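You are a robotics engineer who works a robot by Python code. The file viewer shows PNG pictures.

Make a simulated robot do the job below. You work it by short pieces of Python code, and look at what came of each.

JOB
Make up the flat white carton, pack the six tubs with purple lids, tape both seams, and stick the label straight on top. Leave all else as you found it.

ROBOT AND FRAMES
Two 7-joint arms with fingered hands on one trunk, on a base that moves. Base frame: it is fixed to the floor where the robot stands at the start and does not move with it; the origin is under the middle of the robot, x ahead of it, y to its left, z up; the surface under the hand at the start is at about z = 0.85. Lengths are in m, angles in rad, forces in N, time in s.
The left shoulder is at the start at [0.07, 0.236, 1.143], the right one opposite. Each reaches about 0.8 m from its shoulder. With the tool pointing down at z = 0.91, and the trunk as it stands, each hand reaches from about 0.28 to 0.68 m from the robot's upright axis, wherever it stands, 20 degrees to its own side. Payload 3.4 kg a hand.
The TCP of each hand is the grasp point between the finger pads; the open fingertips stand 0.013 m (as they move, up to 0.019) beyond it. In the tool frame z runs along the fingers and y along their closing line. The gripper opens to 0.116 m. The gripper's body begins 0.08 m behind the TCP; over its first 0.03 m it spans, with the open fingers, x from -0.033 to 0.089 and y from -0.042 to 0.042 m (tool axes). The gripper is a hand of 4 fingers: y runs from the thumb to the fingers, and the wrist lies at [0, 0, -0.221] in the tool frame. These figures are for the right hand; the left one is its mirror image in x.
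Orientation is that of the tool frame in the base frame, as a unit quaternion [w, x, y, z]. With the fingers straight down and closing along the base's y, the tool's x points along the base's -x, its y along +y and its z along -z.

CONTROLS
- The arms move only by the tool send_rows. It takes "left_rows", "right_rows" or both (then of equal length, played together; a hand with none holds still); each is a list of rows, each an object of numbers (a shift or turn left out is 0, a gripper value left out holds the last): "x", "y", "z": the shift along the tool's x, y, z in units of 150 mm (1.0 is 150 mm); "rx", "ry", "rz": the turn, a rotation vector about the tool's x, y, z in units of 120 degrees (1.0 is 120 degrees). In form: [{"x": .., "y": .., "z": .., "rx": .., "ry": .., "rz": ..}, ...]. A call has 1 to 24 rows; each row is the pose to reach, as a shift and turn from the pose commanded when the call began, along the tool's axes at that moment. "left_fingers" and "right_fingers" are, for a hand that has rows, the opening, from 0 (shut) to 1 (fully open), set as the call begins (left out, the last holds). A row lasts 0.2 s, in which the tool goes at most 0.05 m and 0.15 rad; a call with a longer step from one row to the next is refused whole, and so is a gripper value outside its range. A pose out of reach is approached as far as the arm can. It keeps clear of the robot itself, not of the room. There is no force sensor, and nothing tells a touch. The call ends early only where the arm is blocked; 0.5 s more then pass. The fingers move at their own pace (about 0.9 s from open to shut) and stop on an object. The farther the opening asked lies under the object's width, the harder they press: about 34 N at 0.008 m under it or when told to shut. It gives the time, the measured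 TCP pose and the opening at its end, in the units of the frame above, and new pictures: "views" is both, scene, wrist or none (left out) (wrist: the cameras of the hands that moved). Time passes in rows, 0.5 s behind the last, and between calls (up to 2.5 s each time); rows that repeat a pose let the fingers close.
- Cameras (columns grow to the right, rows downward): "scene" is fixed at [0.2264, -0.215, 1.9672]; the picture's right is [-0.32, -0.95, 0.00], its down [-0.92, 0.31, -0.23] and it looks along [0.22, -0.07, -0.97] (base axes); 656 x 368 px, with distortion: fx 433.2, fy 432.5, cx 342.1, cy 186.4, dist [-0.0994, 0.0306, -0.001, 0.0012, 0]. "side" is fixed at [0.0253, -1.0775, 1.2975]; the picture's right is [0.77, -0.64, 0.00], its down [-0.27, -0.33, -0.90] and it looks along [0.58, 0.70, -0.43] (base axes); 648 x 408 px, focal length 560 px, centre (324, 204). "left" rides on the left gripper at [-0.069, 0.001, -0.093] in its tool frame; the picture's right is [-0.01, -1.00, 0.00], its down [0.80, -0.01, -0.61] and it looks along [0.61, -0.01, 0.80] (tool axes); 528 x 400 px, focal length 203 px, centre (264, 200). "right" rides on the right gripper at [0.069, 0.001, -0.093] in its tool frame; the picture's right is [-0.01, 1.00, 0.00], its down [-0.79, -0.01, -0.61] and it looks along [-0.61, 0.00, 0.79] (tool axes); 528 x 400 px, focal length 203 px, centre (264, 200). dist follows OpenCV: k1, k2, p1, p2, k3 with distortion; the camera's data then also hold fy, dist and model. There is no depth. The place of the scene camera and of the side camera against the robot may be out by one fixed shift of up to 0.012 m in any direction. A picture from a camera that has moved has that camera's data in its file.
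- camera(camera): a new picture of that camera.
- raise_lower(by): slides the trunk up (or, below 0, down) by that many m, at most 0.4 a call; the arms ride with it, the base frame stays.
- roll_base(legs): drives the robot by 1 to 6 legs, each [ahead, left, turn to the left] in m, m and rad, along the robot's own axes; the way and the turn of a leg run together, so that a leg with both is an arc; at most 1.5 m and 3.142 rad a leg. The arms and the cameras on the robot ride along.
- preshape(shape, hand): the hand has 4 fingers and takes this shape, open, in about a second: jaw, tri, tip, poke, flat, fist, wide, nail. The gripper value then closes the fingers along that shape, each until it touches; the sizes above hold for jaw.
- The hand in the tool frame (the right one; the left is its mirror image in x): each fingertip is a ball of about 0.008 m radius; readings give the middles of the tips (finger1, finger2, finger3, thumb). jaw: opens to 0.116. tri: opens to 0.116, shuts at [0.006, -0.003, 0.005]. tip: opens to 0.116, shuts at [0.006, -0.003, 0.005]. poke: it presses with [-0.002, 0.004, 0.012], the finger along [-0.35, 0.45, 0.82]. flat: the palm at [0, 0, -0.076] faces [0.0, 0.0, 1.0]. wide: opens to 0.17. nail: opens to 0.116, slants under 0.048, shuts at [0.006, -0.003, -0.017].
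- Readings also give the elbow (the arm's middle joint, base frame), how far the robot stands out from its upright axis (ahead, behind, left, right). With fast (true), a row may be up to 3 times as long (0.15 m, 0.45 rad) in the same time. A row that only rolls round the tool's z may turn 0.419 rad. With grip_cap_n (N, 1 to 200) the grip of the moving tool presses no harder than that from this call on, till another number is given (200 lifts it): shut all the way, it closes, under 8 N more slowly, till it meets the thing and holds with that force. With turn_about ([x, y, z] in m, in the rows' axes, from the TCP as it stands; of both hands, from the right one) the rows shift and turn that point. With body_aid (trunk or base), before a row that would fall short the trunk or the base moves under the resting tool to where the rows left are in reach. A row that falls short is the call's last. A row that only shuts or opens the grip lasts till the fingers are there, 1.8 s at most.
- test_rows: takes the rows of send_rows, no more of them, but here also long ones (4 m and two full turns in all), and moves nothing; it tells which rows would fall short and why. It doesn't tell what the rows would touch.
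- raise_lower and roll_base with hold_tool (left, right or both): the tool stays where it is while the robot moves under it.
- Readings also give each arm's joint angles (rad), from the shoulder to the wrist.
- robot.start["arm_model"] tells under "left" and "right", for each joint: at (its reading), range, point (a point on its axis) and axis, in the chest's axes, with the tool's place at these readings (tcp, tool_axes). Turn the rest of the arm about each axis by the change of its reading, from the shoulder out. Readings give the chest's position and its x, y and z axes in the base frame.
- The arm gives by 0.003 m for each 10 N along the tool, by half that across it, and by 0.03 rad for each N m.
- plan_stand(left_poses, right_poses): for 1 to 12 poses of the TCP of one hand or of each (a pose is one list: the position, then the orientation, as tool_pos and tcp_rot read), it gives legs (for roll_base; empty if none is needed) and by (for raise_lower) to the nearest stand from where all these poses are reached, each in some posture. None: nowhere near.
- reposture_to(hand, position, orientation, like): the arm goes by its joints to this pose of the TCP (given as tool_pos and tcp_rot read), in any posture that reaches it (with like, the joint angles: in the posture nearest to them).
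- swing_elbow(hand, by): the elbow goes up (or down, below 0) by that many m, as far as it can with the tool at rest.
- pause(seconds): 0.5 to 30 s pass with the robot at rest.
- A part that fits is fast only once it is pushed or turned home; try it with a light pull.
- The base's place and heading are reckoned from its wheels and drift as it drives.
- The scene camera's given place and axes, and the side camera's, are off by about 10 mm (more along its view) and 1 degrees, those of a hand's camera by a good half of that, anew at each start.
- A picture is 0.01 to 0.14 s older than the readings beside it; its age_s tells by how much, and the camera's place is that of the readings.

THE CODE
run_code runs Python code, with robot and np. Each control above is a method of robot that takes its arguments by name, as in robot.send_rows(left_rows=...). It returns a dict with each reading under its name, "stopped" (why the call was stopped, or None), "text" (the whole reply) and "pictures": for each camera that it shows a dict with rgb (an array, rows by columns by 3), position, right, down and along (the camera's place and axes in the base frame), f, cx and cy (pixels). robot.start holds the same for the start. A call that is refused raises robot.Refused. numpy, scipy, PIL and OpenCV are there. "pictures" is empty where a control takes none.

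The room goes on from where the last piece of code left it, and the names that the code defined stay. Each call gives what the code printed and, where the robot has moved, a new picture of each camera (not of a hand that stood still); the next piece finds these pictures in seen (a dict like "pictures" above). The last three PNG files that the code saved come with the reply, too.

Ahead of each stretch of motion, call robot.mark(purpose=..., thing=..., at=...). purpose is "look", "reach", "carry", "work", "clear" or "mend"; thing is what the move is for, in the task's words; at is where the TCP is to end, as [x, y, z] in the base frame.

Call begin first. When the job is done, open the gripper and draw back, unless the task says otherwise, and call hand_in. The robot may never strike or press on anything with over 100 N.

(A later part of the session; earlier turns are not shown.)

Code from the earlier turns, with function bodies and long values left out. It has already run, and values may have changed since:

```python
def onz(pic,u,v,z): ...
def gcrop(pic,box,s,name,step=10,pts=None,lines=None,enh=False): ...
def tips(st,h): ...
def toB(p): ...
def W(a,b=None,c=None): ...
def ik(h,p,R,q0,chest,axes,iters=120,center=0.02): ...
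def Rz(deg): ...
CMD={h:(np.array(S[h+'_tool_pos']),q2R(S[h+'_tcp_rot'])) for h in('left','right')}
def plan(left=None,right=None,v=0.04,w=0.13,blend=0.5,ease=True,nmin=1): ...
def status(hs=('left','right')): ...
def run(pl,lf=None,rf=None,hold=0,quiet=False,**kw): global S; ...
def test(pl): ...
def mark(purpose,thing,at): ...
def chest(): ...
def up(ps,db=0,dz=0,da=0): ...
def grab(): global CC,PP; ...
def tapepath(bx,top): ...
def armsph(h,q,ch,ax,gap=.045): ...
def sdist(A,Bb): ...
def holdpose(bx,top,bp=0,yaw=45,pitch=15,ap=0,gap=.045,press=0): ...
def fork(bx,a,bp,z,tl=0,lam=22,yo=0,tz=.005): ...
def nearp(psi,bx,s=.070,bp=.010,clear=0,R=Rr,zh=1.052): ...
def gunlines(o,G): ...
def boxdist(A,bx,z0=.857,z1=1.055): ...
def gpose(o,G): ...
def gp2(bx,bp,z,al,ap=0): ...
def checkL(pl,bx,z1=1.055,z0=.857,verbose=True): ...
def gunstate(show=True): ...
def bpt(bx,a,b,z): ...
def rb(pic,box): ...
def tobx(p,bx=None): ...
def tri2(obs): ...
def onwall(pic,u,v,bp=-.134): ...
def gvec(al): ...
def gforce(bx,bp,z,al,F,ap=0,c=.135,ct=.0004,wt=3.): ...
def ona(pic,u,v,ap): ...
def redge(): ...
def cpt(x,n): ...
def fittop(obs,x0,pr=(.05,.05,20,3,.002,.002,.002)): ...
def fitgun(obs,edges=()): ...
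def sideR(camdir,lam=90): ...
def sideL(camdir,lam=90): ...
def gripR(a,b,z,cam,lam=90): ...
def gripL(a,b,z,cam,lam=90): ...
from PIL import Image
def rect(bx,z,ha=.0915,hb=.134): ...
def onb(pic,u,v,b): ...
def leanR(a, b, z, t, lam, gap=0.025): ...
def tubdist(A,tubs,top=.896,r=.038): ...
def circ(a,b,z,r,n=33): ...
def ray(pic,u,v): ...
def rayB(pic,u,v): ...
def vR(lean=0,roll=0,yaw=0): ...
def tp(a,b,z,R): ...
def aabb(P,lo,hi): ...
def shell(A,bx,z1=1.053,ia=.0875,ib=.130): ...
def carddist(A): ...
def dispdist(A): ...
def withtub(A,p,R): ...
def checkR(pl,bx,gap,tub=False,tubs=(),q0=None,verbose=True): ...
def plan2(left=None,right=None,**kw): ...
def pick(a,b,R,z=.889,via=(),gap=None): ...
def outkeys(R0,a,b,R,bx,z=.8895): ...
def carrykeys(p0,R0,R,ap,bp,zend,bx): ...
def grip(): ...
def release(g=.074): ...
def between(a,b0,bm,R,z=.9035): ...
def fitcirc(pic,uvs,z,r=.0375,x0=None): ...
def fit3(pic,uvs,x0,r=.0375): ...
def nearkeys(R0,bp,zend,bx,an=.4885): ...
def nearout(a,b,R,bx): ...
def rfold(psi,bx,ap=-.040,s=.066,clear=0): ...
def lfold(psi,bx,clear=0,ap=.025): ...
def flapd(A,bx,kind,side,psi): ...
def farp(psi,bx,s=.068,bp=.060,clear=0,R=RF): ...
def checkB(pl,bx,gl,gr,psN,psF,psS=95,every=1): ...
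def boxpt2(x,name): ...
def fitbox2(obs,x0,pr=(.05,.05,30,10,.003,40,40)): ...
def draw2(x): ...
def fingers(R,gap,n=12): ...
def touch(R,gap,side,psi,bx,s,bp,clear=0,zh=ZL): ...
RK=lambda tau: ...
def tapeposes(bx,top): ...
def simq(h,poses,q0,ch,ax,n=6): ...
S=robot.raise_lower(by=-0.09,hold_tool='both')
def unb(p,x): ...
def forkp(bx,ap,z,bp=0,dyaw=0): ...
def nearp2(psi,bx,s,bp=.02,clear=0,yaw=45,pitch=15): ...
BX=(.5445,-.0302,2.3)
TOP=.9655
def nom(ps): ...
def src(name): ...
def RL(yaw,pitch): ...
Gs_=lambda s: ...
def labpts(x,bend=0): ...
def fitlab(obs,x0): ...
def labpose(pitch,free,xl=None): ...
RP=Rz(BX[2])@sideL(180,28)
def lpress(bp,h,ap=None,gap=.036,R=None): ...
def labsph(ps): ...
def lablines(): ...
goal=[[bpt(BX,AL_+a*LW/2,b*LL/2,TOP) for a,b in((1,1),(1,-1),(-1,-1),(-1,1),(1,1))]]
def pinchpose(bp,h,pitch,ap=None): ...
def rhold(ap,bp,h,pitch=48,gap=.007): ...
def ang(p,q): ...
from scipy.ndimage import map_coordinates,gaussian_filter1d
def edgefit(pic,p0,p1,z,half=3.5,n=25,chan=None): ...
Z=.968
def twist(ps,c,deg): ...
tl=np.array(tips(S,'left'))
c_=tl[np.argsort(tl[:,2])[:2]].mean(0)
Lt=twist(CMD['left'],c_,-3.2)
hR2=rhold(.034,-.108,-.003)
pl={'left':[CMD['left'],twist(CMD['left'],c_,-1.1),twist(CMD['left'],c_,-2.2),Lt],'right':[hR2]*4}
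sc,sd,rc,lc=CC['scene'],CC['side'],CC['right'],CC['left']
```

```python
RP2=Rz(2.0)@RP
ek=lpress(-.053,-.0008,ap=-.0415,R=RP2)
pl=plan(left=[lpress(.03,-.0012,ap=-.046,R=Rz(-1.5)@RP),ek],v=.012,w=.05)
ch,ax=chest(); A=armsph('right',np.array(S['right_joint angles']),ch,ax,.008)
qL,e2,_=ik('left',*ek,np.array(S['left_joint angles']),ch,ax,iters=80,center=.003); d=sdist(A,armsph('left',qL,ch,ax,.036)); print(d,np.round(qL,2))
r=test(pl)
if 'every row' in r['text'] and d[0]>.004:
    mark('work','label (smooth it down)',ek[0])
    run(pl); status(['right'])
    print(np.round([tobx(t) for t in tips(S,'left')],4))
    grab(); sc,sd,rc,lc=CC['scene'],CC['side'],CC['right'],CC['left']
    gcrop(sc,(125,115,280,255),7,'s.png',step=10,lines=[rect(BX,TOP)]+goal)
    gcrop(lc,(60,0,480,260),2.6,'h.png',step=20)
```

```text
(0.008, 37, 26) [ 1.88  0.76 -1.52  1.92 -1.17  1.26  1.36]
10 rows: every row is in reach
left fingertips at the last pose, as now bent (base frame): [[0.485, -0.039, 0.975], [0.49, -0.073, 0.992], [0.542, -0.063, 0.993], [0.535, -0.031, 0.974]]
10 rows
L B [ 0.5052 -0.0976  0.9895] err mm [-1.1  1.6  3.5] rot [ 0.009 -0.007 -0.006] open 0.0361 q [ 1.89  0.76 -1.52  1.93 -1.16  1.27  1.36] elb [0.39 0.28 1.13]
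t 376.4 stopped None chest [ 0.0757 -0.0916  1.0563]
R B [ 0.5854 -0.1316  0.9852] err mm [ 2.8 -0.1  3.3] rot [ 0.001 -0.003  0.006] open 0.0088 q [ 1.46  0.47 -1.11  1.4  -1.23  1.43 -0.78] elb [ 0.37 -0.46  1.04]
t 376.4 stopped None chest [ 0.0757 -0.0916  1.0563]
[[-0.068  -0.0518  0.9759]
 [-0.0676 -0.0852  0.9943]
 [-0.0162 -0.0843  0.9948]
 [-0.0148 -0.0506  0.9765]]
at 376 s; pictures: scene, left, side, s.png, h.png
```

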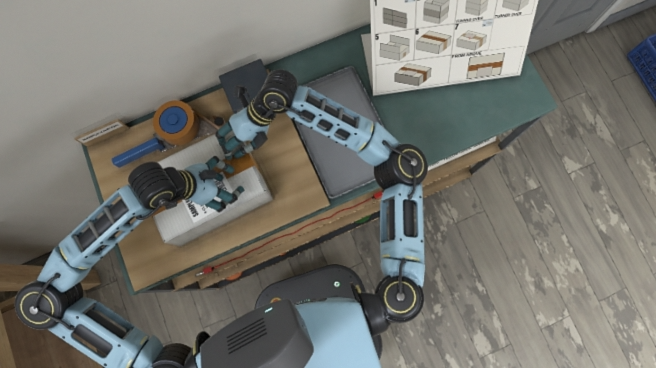

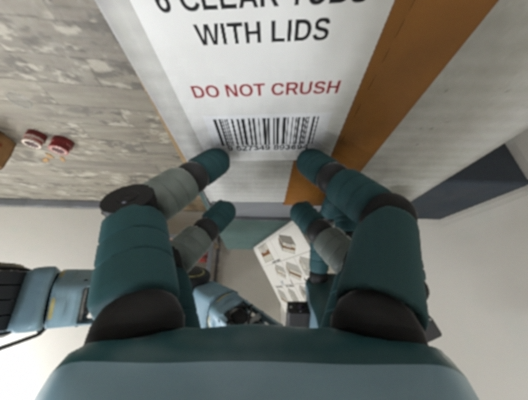

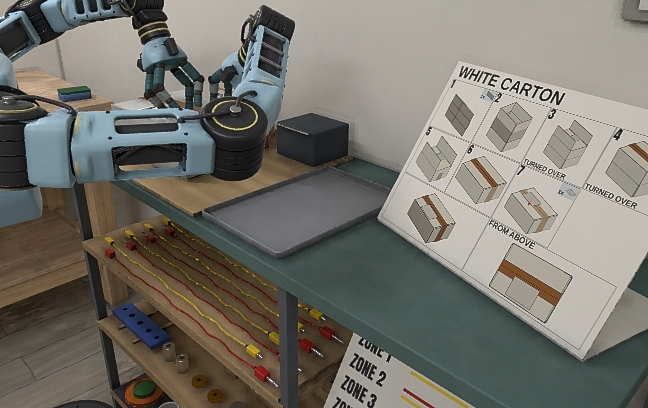

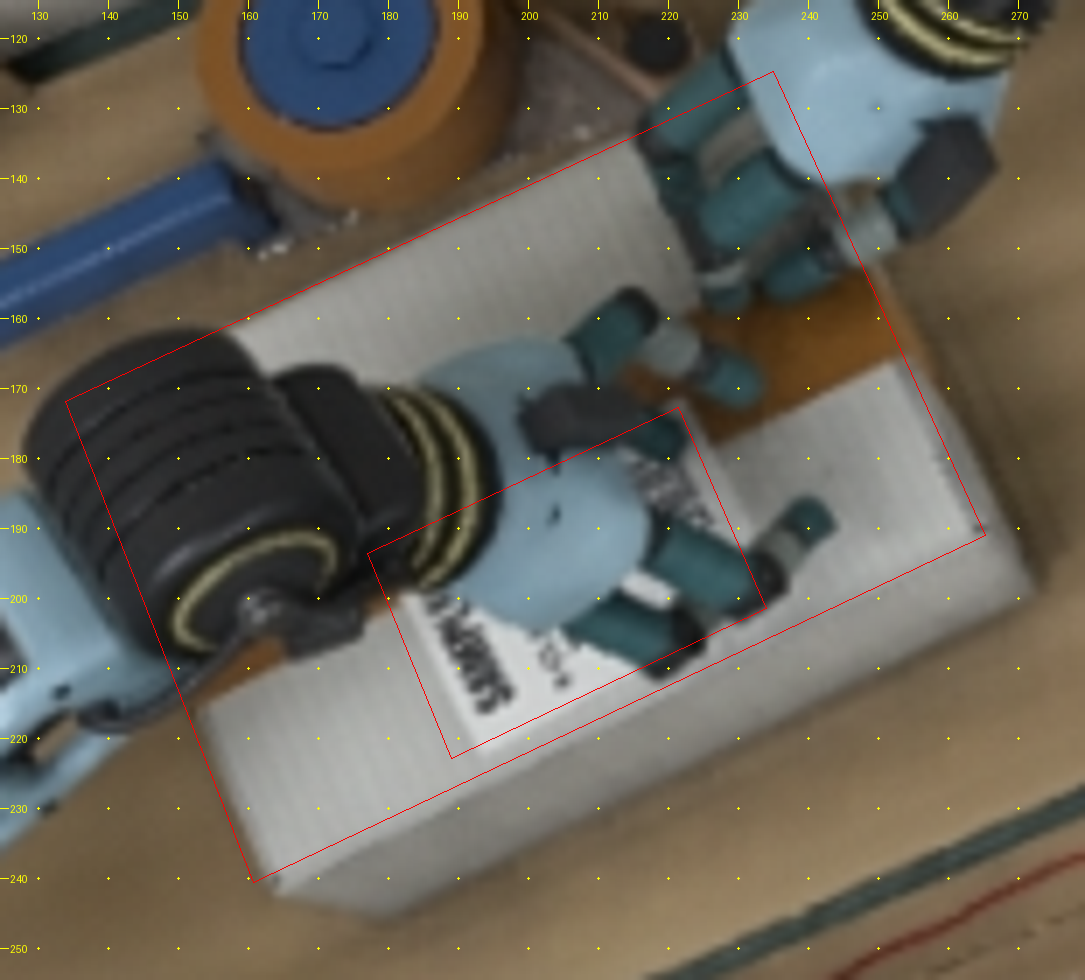

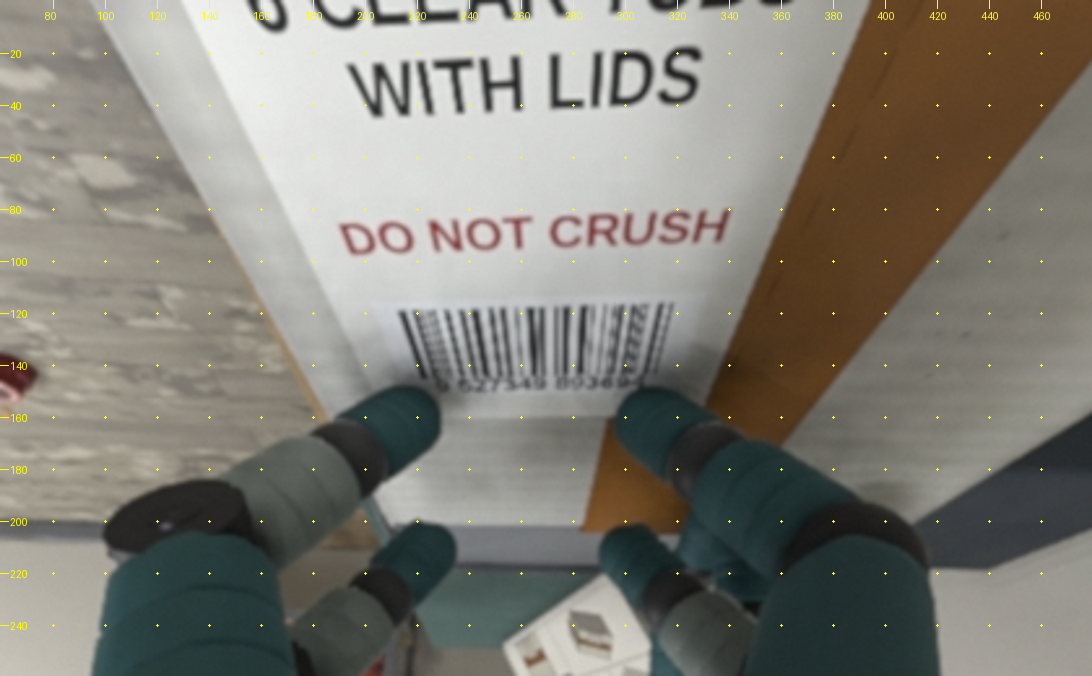

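```python
bk=lpress(.046,-.001,ap=-.047,gap=.012,R=RP2)
pl=plan(left=[lpress(-.045,-.001,ap=-.042,gap=.012,R=RP2),bk],v=.011,w=.05,blend=.2)
r=test(pl)
assert 'every row' in r['text']
mark('work','label (smooth it down)',bk[0])
run(pl,lf=.012/.17); status(['right'])
print(np.round([tobx(t) for t in tips(S,'left')],4))
lk=[up(bk,dz=.03,db=.008),(W(.48,.11,1.075),RP2),(W(.46,.20,1.10),RP2)]
rk=[up(hR2,dz=.03,db=-.012),(W(.55,-.22,1.06),RL(80,45)),(W(.50,-.30,1.09),RL(68,42))]
pl=plan(left=lk,right=rk,v=.035,w=.1)
ch,ax=chest(); qR=np.array(S['right_joint angles']); qL=np.array(S['left_joint angles'])
for (pL,RL_),(p,R) in zip(pl['left'],pl['right']):
    qR,e,el=ik('right',p,R,qR,ch,ax,iters=40,center=.003); A=armsph('right',qR,ch,ax,.06)
    qL,e2,el2=ik('left',pL,RL_,qL,ch,ax,iters=40,center=.003); A2=armsph('left',qL,ch,ax,.07)
    print(f'e{e:.3f} {e2:.3f}',np.round(qR,2),np.round(toB(el),2),np.round(qL,2),np.round(toB(el2),2),'R-box',boxdist(A,BX,z1=TOP)[0],'card',carddist(A)[0],'disp',dispdist(A)[0],'L-box',boxdist(A2,BX,z1=TOP)[0],'L-R',sdist(A,A2)[0])
r=test(pl)
grab(); sc,sd,rc,lc=CC['scene'],CC['side'],CC['right'],CC['left']
gcrop(sc,(125,115,280,255),7,'s.png',step=10)
```

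```text
11 rows: every row is in reach
left fingertips at the last pose, as now bent (base frame): [[0.466, 0.058, 0.974], [0.472, 0.025, 0.992], [0.523, 0.034, 0.993], [0.518, 0.067, 0.974]]
11 rows
L B [0.496  0.0009 0.989 ] err mm [-0.8  1.4  3.2] rot [ 0.004 -0.    -0.008] open 0.0115 q [ 1.86  1.1  -1.47  2.06 -1.1   1.37  1.18] elb [0.33 0.35 1.1 ]
t 379.3 stopped None chest [ 0.0761 -0.0911  1.0568]
R B [ 0.5851 -0.1318  0.9852] err mm [ 2.5 -0.2  3.3] rot [ 0.003 -0.003  0.004] open 0.0086 q [ 1.46  0.47 -1.11  1.4  -1.23  1.43 -0.78] elb [ 0.37 -0.46  1.04]
t 379.3 stopped None chest [ 0.0761 -0.0911  1.0568]
[[-0.0624  0.0473  0.9757]
 [-0.0604  0.0135  0.9933]
 [-0.033   0.0143  0.9947]
 [-0.0337  0.047   0.9755]]
e0.000 0.000 [ 1.48  0.47 -1.1   1.38 -1.21  1.46 -0.77] [ 0.36 -0.46  1.05] [ 1.88  1.09 -1.45  2.03 -1.07  1.4   1.17] [0.33 0.35 1.11] R-box -0.004 card 0.254 disp 0.062 L-box 0.016 L-R 0.083
e0.000 0.000 [ 1.51  0.53 -1.08  1.42 -1.19  1.48 -0.73] [ 0.36 -0.47  1.05] [ 1.91  1.13 -1.42  2.   -1.02  1.47  1.14] [0.32 0.36 1.11] R-box 0.021 card 0.258 disp 0.076 L-box 0.038 L-R 0.118
e0.000 0.000 [ 1.51  0.61 -1.05  1.5  -1.17  1.47 -0.67] [ 0.34 -0.49  1.06] [ 1.94  1.19 -1.4   1.99 -0.98  1.54  1.1 ] [0.31 0.37 1.11] R-box 0.042 card 0.258 disp 0.091 L-box 0.054 L-R 0.162
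e0.000 0.000 [ 1.51  0.69 -1.03  1.57 -1.15  1.46 -0.61] [ 0.33 -0.51  1.06] [ 1.96  1.24 -1.38  1.96 -0.95  1.61  1.06] [0.29 0.37 1.11] R-box 0.063 card 0.257 disp 0.107 L-box 0.069 L-R 0.207
e0.000 0.000 [ 1.51  0.78 -1.    1.64 -1.13  1.45 -0.56] [ 0.32 -0.53  1.06] [ 1.99  1.29 -1.36  1.92 -0.92  1.69  1.01] [0.28 0.38 1.1 ] R-box 0.085 card 0.26 disp 0.123 L-box 0.085 L-R 0.254
e0.000 0.000 [ 1.51  0.88 -0.97  1.72 -1.11  1.44 -0.51] [ 0.29 -0.55  1.06] [ 2.01  1.34 -1.34  1.89 -0.9   1.76  0.96] [0.27 0.39 1.1 ] R-box 0.108 card 0.262 disp 0.14 L-box 0.104 L-R 0.305
e0.000 0.000 [ 1.49  0.99 -0.93  1.8  -1.07  1.42 -0.46] [ 0.27 -0.57  1.06] [ 2.02  1.38 -1.32  1.85 -0.89  1.83  0.91] [0.26 0.39 1.1 ] R-box 0.131 card 0.253 disp 0.161 L-box 0.125 L-R 0.358
e0.000 0.000 [ 1.49  1.11 -0.89  1.87 -1.04  1.41 -0.43] [ 0.24 -0.58  1.06] [ 2.04  1.42 -1.31  1.8  -0.88  1.91  0.86] [0.25 0.4  1.09] R-box 0.154 card 0.25 disp 0.185 L-box 0.144 L-R 0.362
e0.000 0.000 [ 1.48  1.16 -0.87  1.89 -1.02  1.41 -0.42] [ 0.23 -0.59  1.06] [ 2.05  1.44 -1.3   1.78 -0.88  1.94  0.84] [0.24 0.4  1.09] R-box 0.165 card 0.25 disp 0.197 L-box 0.153 L-R 0.362
9 rows: every row is in reach
left fingertips at the last pose, as now bent (base frame): [[0.421, 0.255, 1.089], [0.428, 0.222, 1.107], [0.455, 0.228, 1.108], [0.45, 0.26, 1.089]]
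right fingertips at the last pose, as now bent (base frame): [[0.546, -0.26, 1.076], [0.509, -0.25, 1.076], [0.514, -0.234, 1.093], [0.55, -0.246, 1.094]]
at 379 s; pictures: scene, left, side, s.png
```

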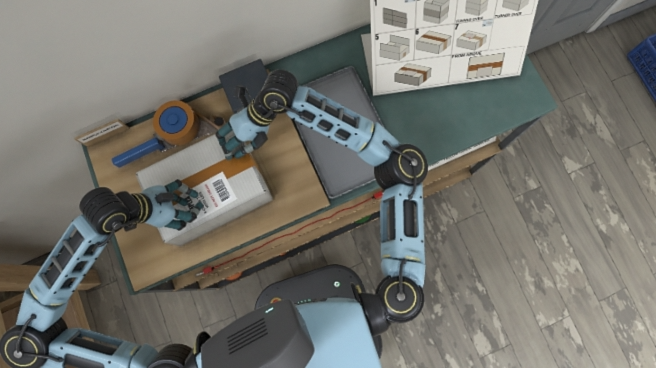

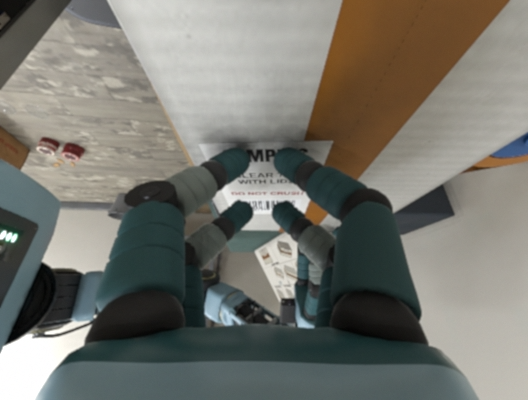

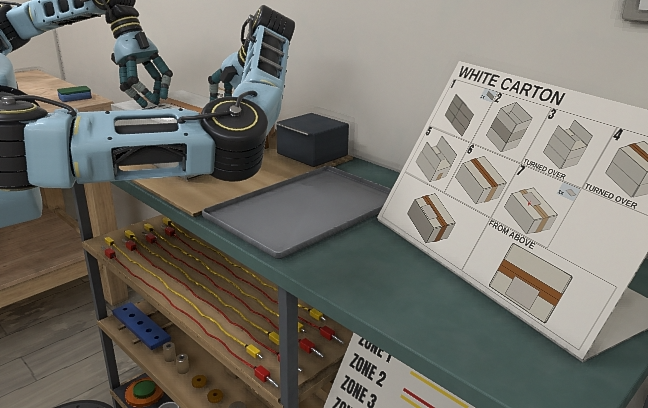

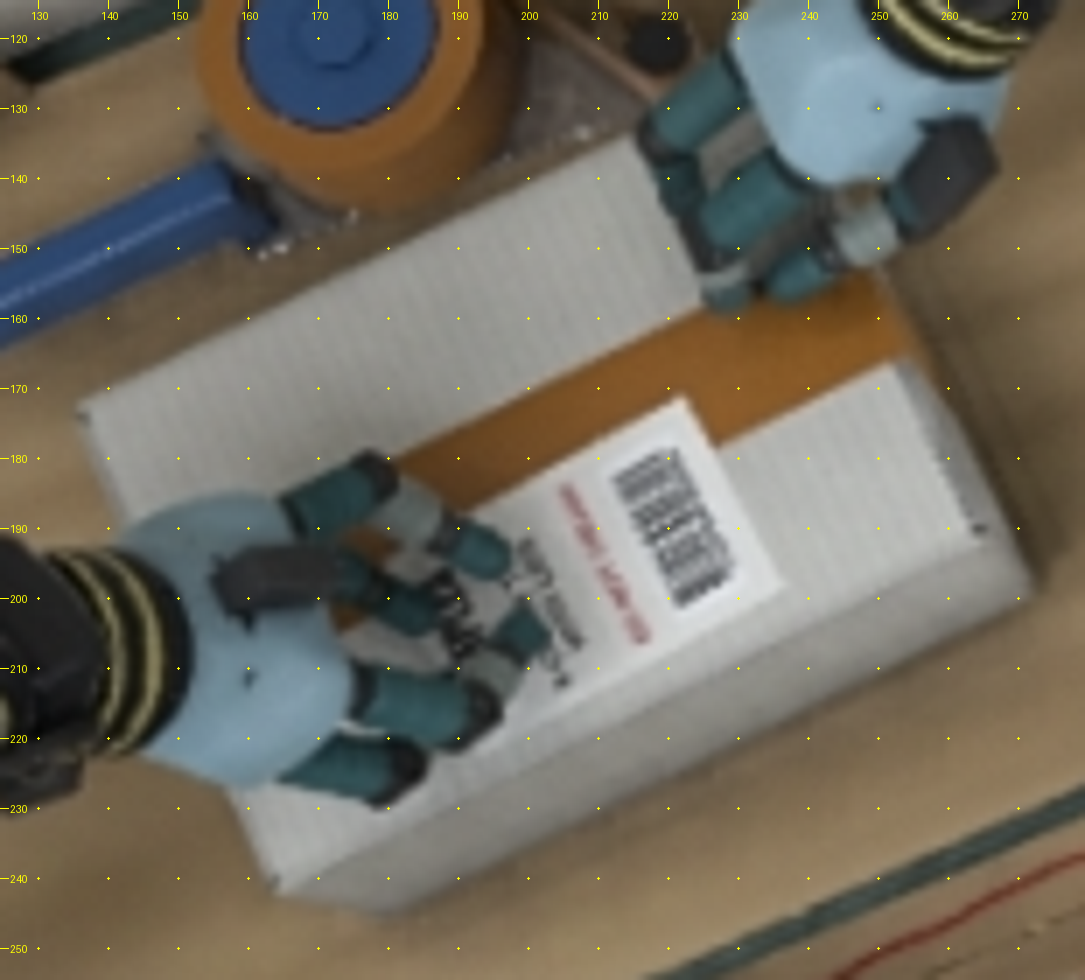

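```python
mark('clear','carton',lk[-1][0])
run({h:v[:2] for h,v in pl.items()},quiet=True)
run({h:v[2:] for h,v in pl.items()},lf=.68,rf=1.0,grip_cap_n=200)
grab(); sc,sd,rc,lc=CC['scene'],CC['side'],CC['right'],CC['left']
gcrop(sc,(70,50,340,270),4.2,'s.png',step=0)
gcrop(rc,(200,0,528,330),3.2,'h.png',step=0)
gcrop(lc,(100,60,440,330),3.2,'d.png',step=0)
```

```text
7 rows
L B [0.4609 0.2007 1.1024] err mm [0.9 0.7 2.4] rot [ 0.004 -0.002 -0.004] open 0.1161 q [ 2.05  1.43 -1.28  1.78 -0.88  1.96  0.85] elb [0.25 0.4  1.09]
R B [ 0.5037 -0.2998  1.0873] err mm [ 3.7  0.2 -2.7] rot [-0.002  0.     0.007] open 0.1153 q [ 1.45  1.15 -0.83  1.89 -1.03  1.43 -0.42] elb [ 0.23 -0.59  1.06]
t 382.5 stopped None chest [ 0.0776 -0.0916  1.0564]
at 383 s; pictures: scene, right, left, side, s.png, h.png, d.png
```

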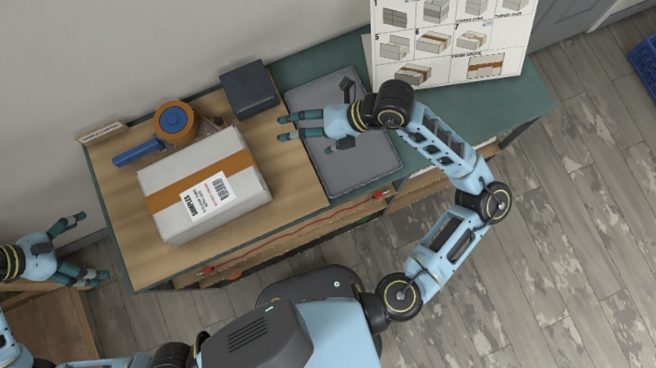

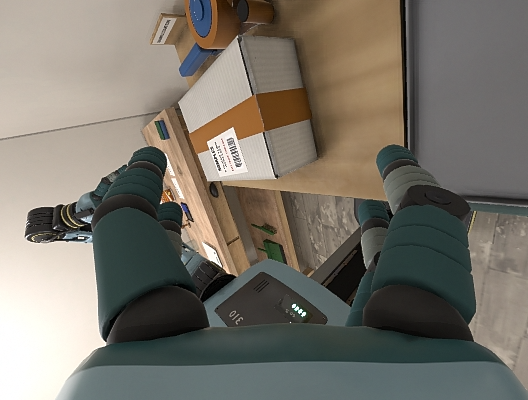

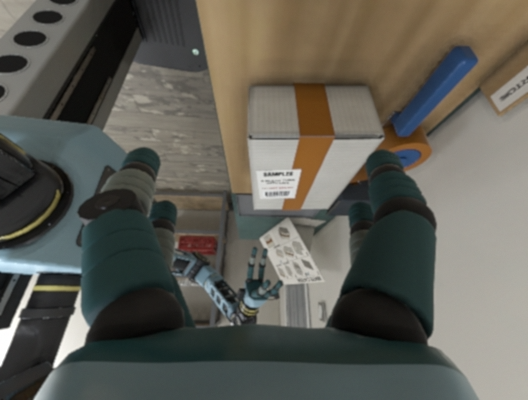

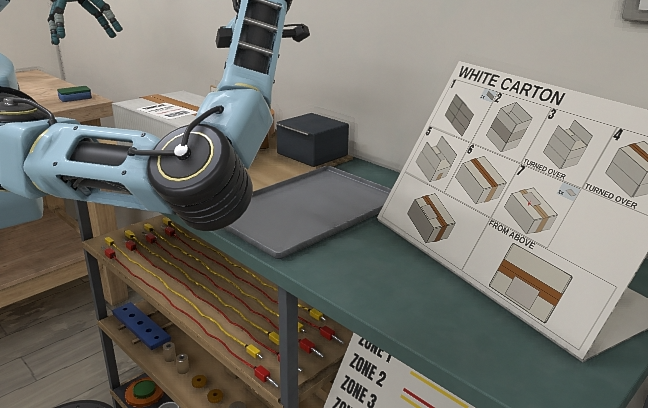

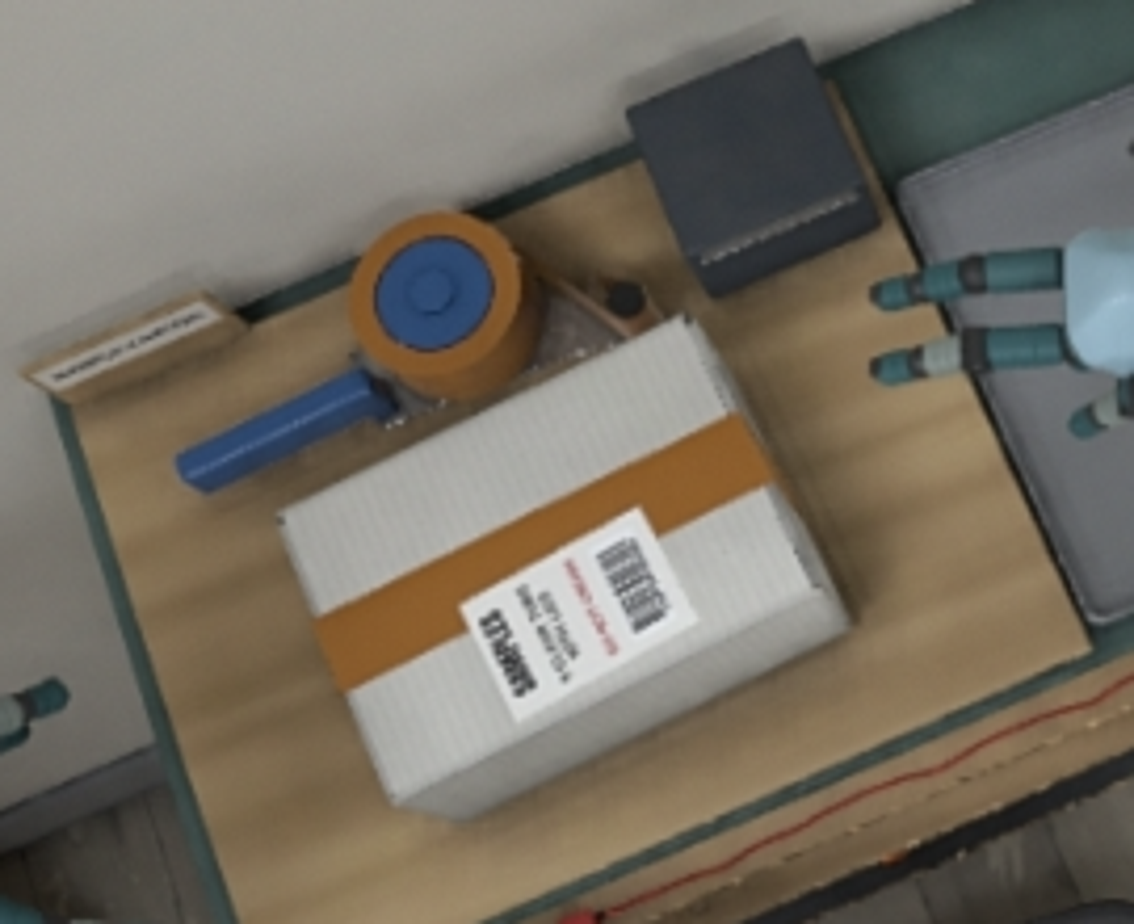

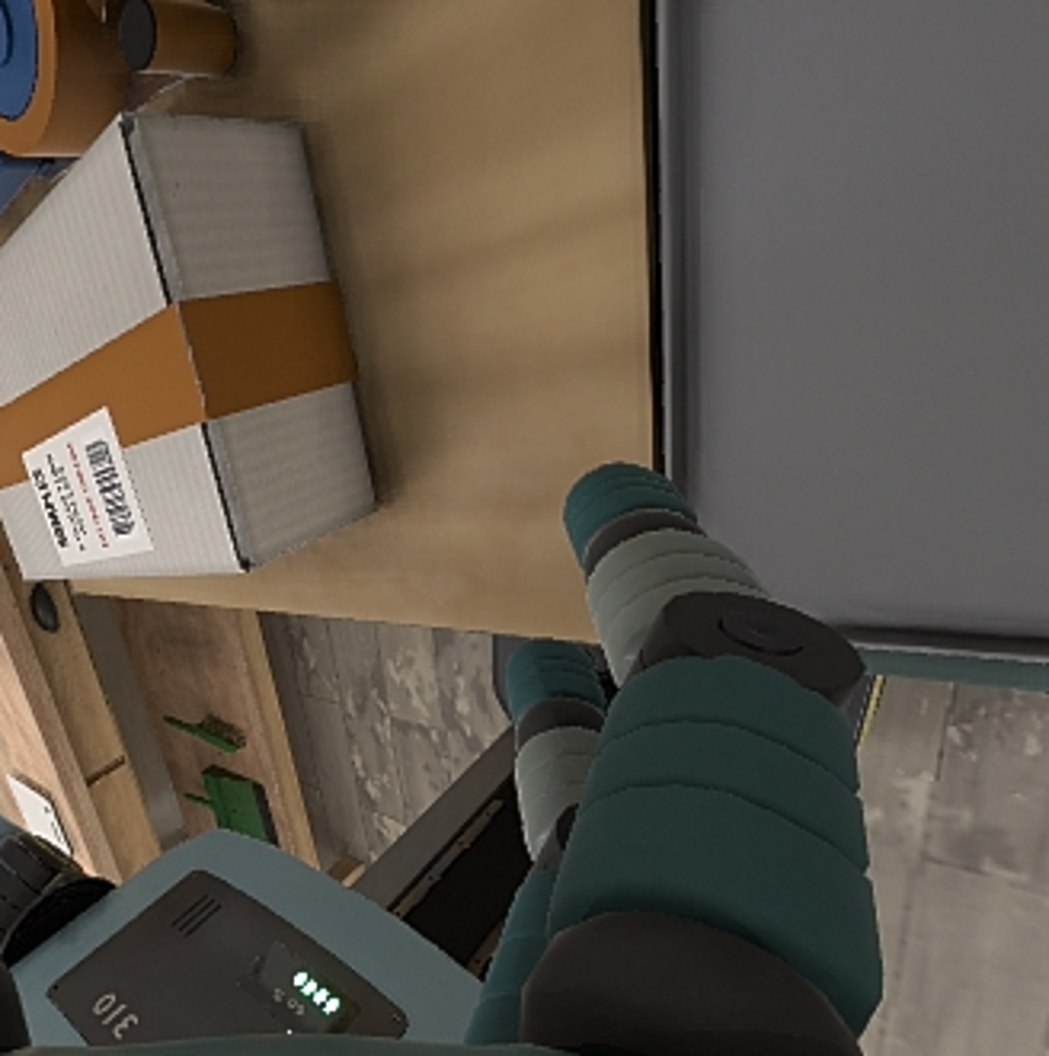

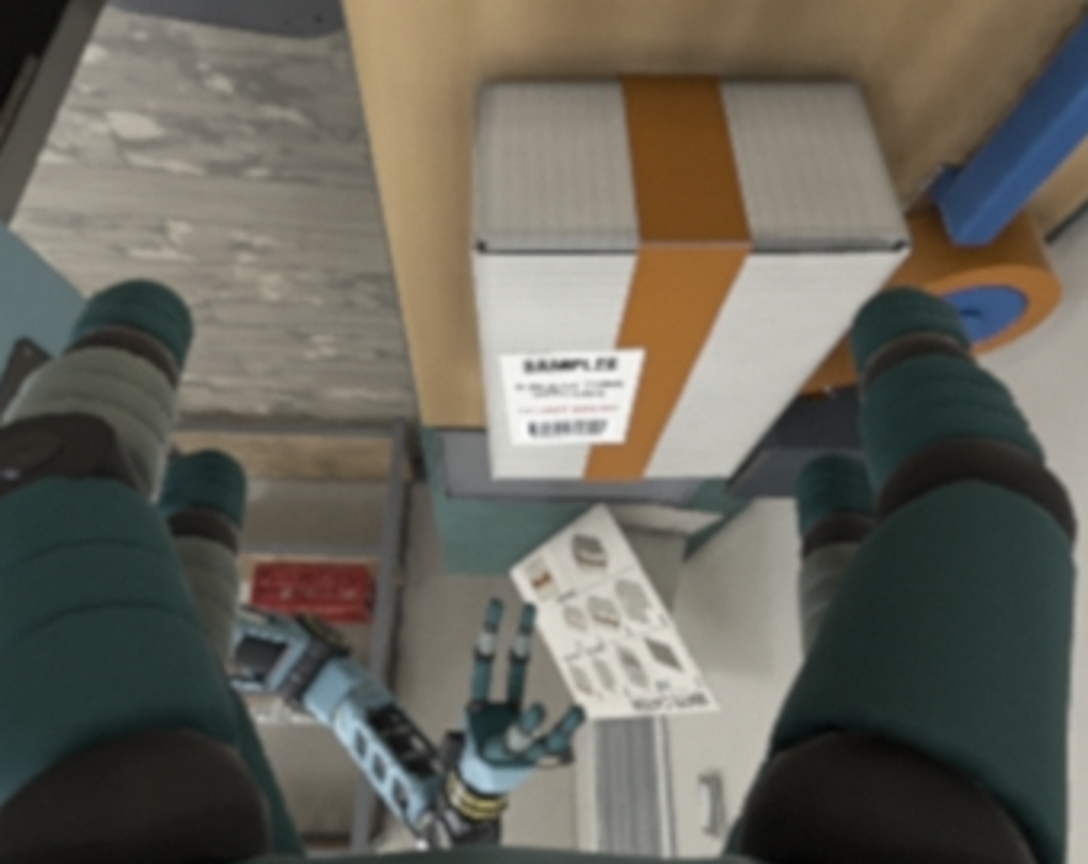

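```python
print('box far',edgefit(sc,(138,172),(228,128),Z)); print('tape far',edgefit(sc,(148,196),(242,150),Z))
print('label far',edgefit(sc,(181,193),(220,172.5),Z)); print('label right',edgefit(sc,(227.5,181),(234.5,197),Z,half=2.5))
st=robot.start['pictures']
im=Image.new('RGB',(1312,1472)); im.paste(Image.fromarray(st['scene']['rgb']).resize((1312,736),Image.BICUBIC),(0,0)); im.paste(Image.fromarray(PP['scene']['rgb']).resize((1312,736),Image.BICUBIC),(0,736)); im.save('cmp.png')
im=Image.new('RGB',(972,1224)); im.paste(Image.fromarray(st['side']['rgb']).resize((972,612),Image.BICUBIC),(0,0)); im.paste(Image.fromarray(PP['side']['rgb']).resize((972,612),Image.BICUBIC),(0,612)); im.save('cmp2.png')
```

```text
box far (array([0.0912, 0.0047]), 1.15, 'rms mm', 0.22)
tape far (array([ 0.0239, -0.0006]), 1.2, 'rms mm', 0.16)
label far (array([-0.0039, -0.0035]), 4.0, 'rms mm', 0.12)
label right (array([-0.0522, -0.0644]), 3.7, 'rms mm', 0.17)
at 383 s; pictures: cmp.png, cmp2.png
```

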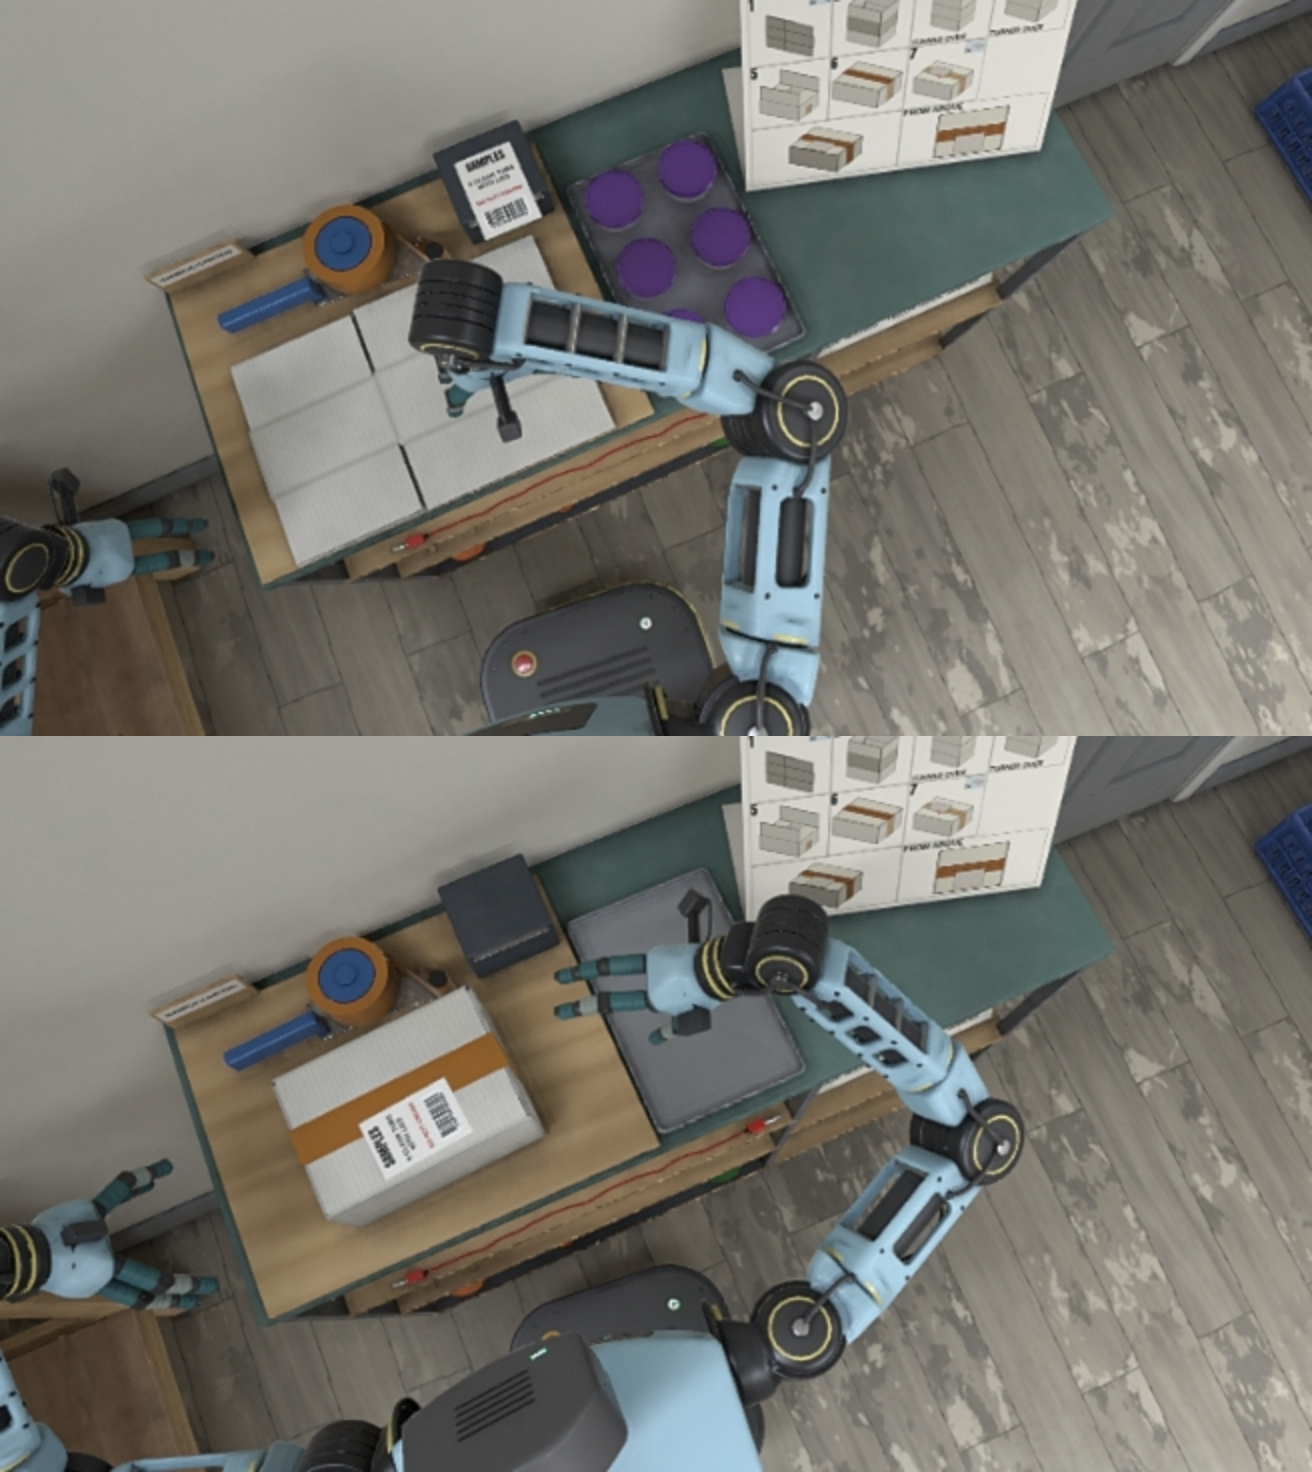

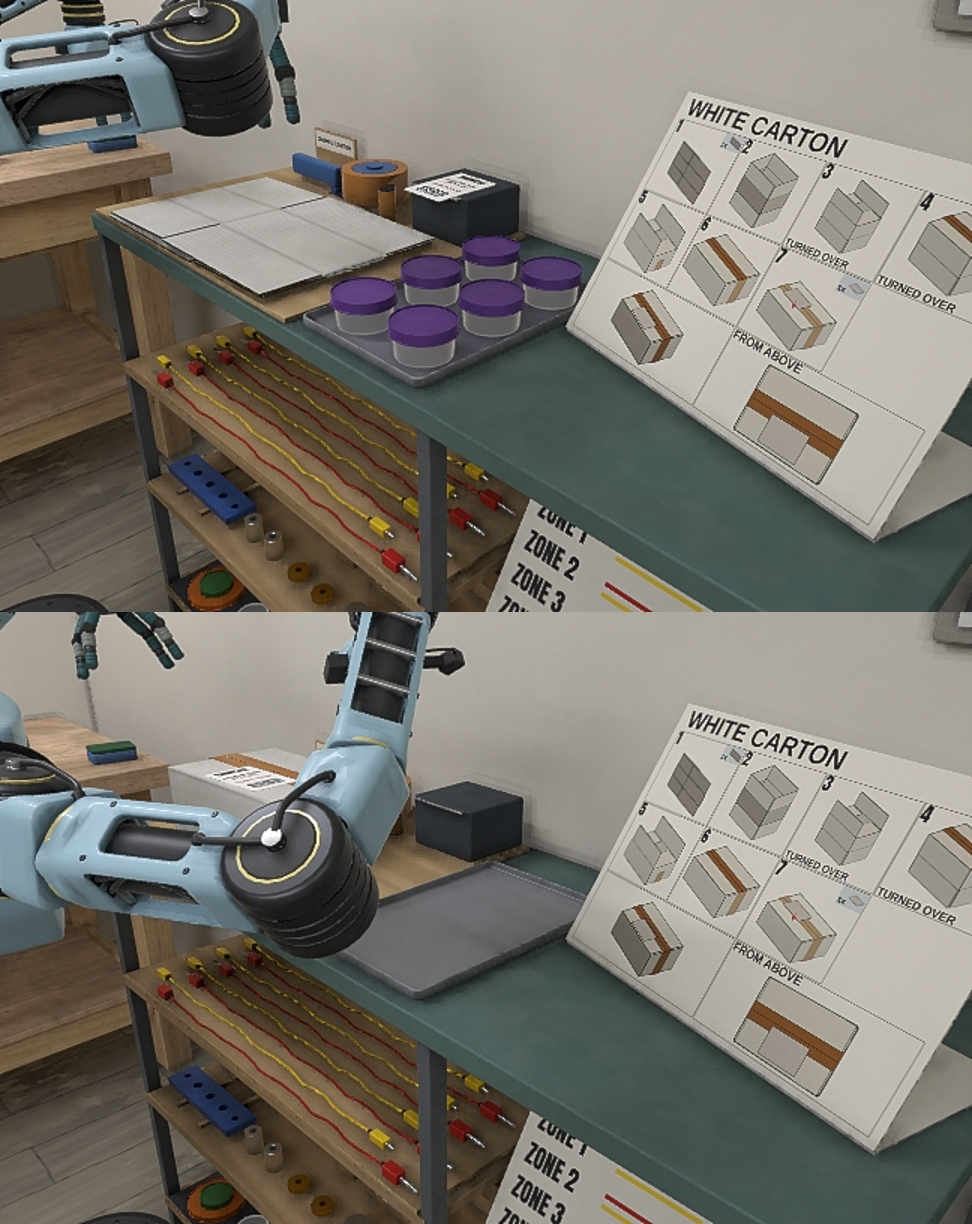

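Request:
hand_in()

```text
Handed in.
```

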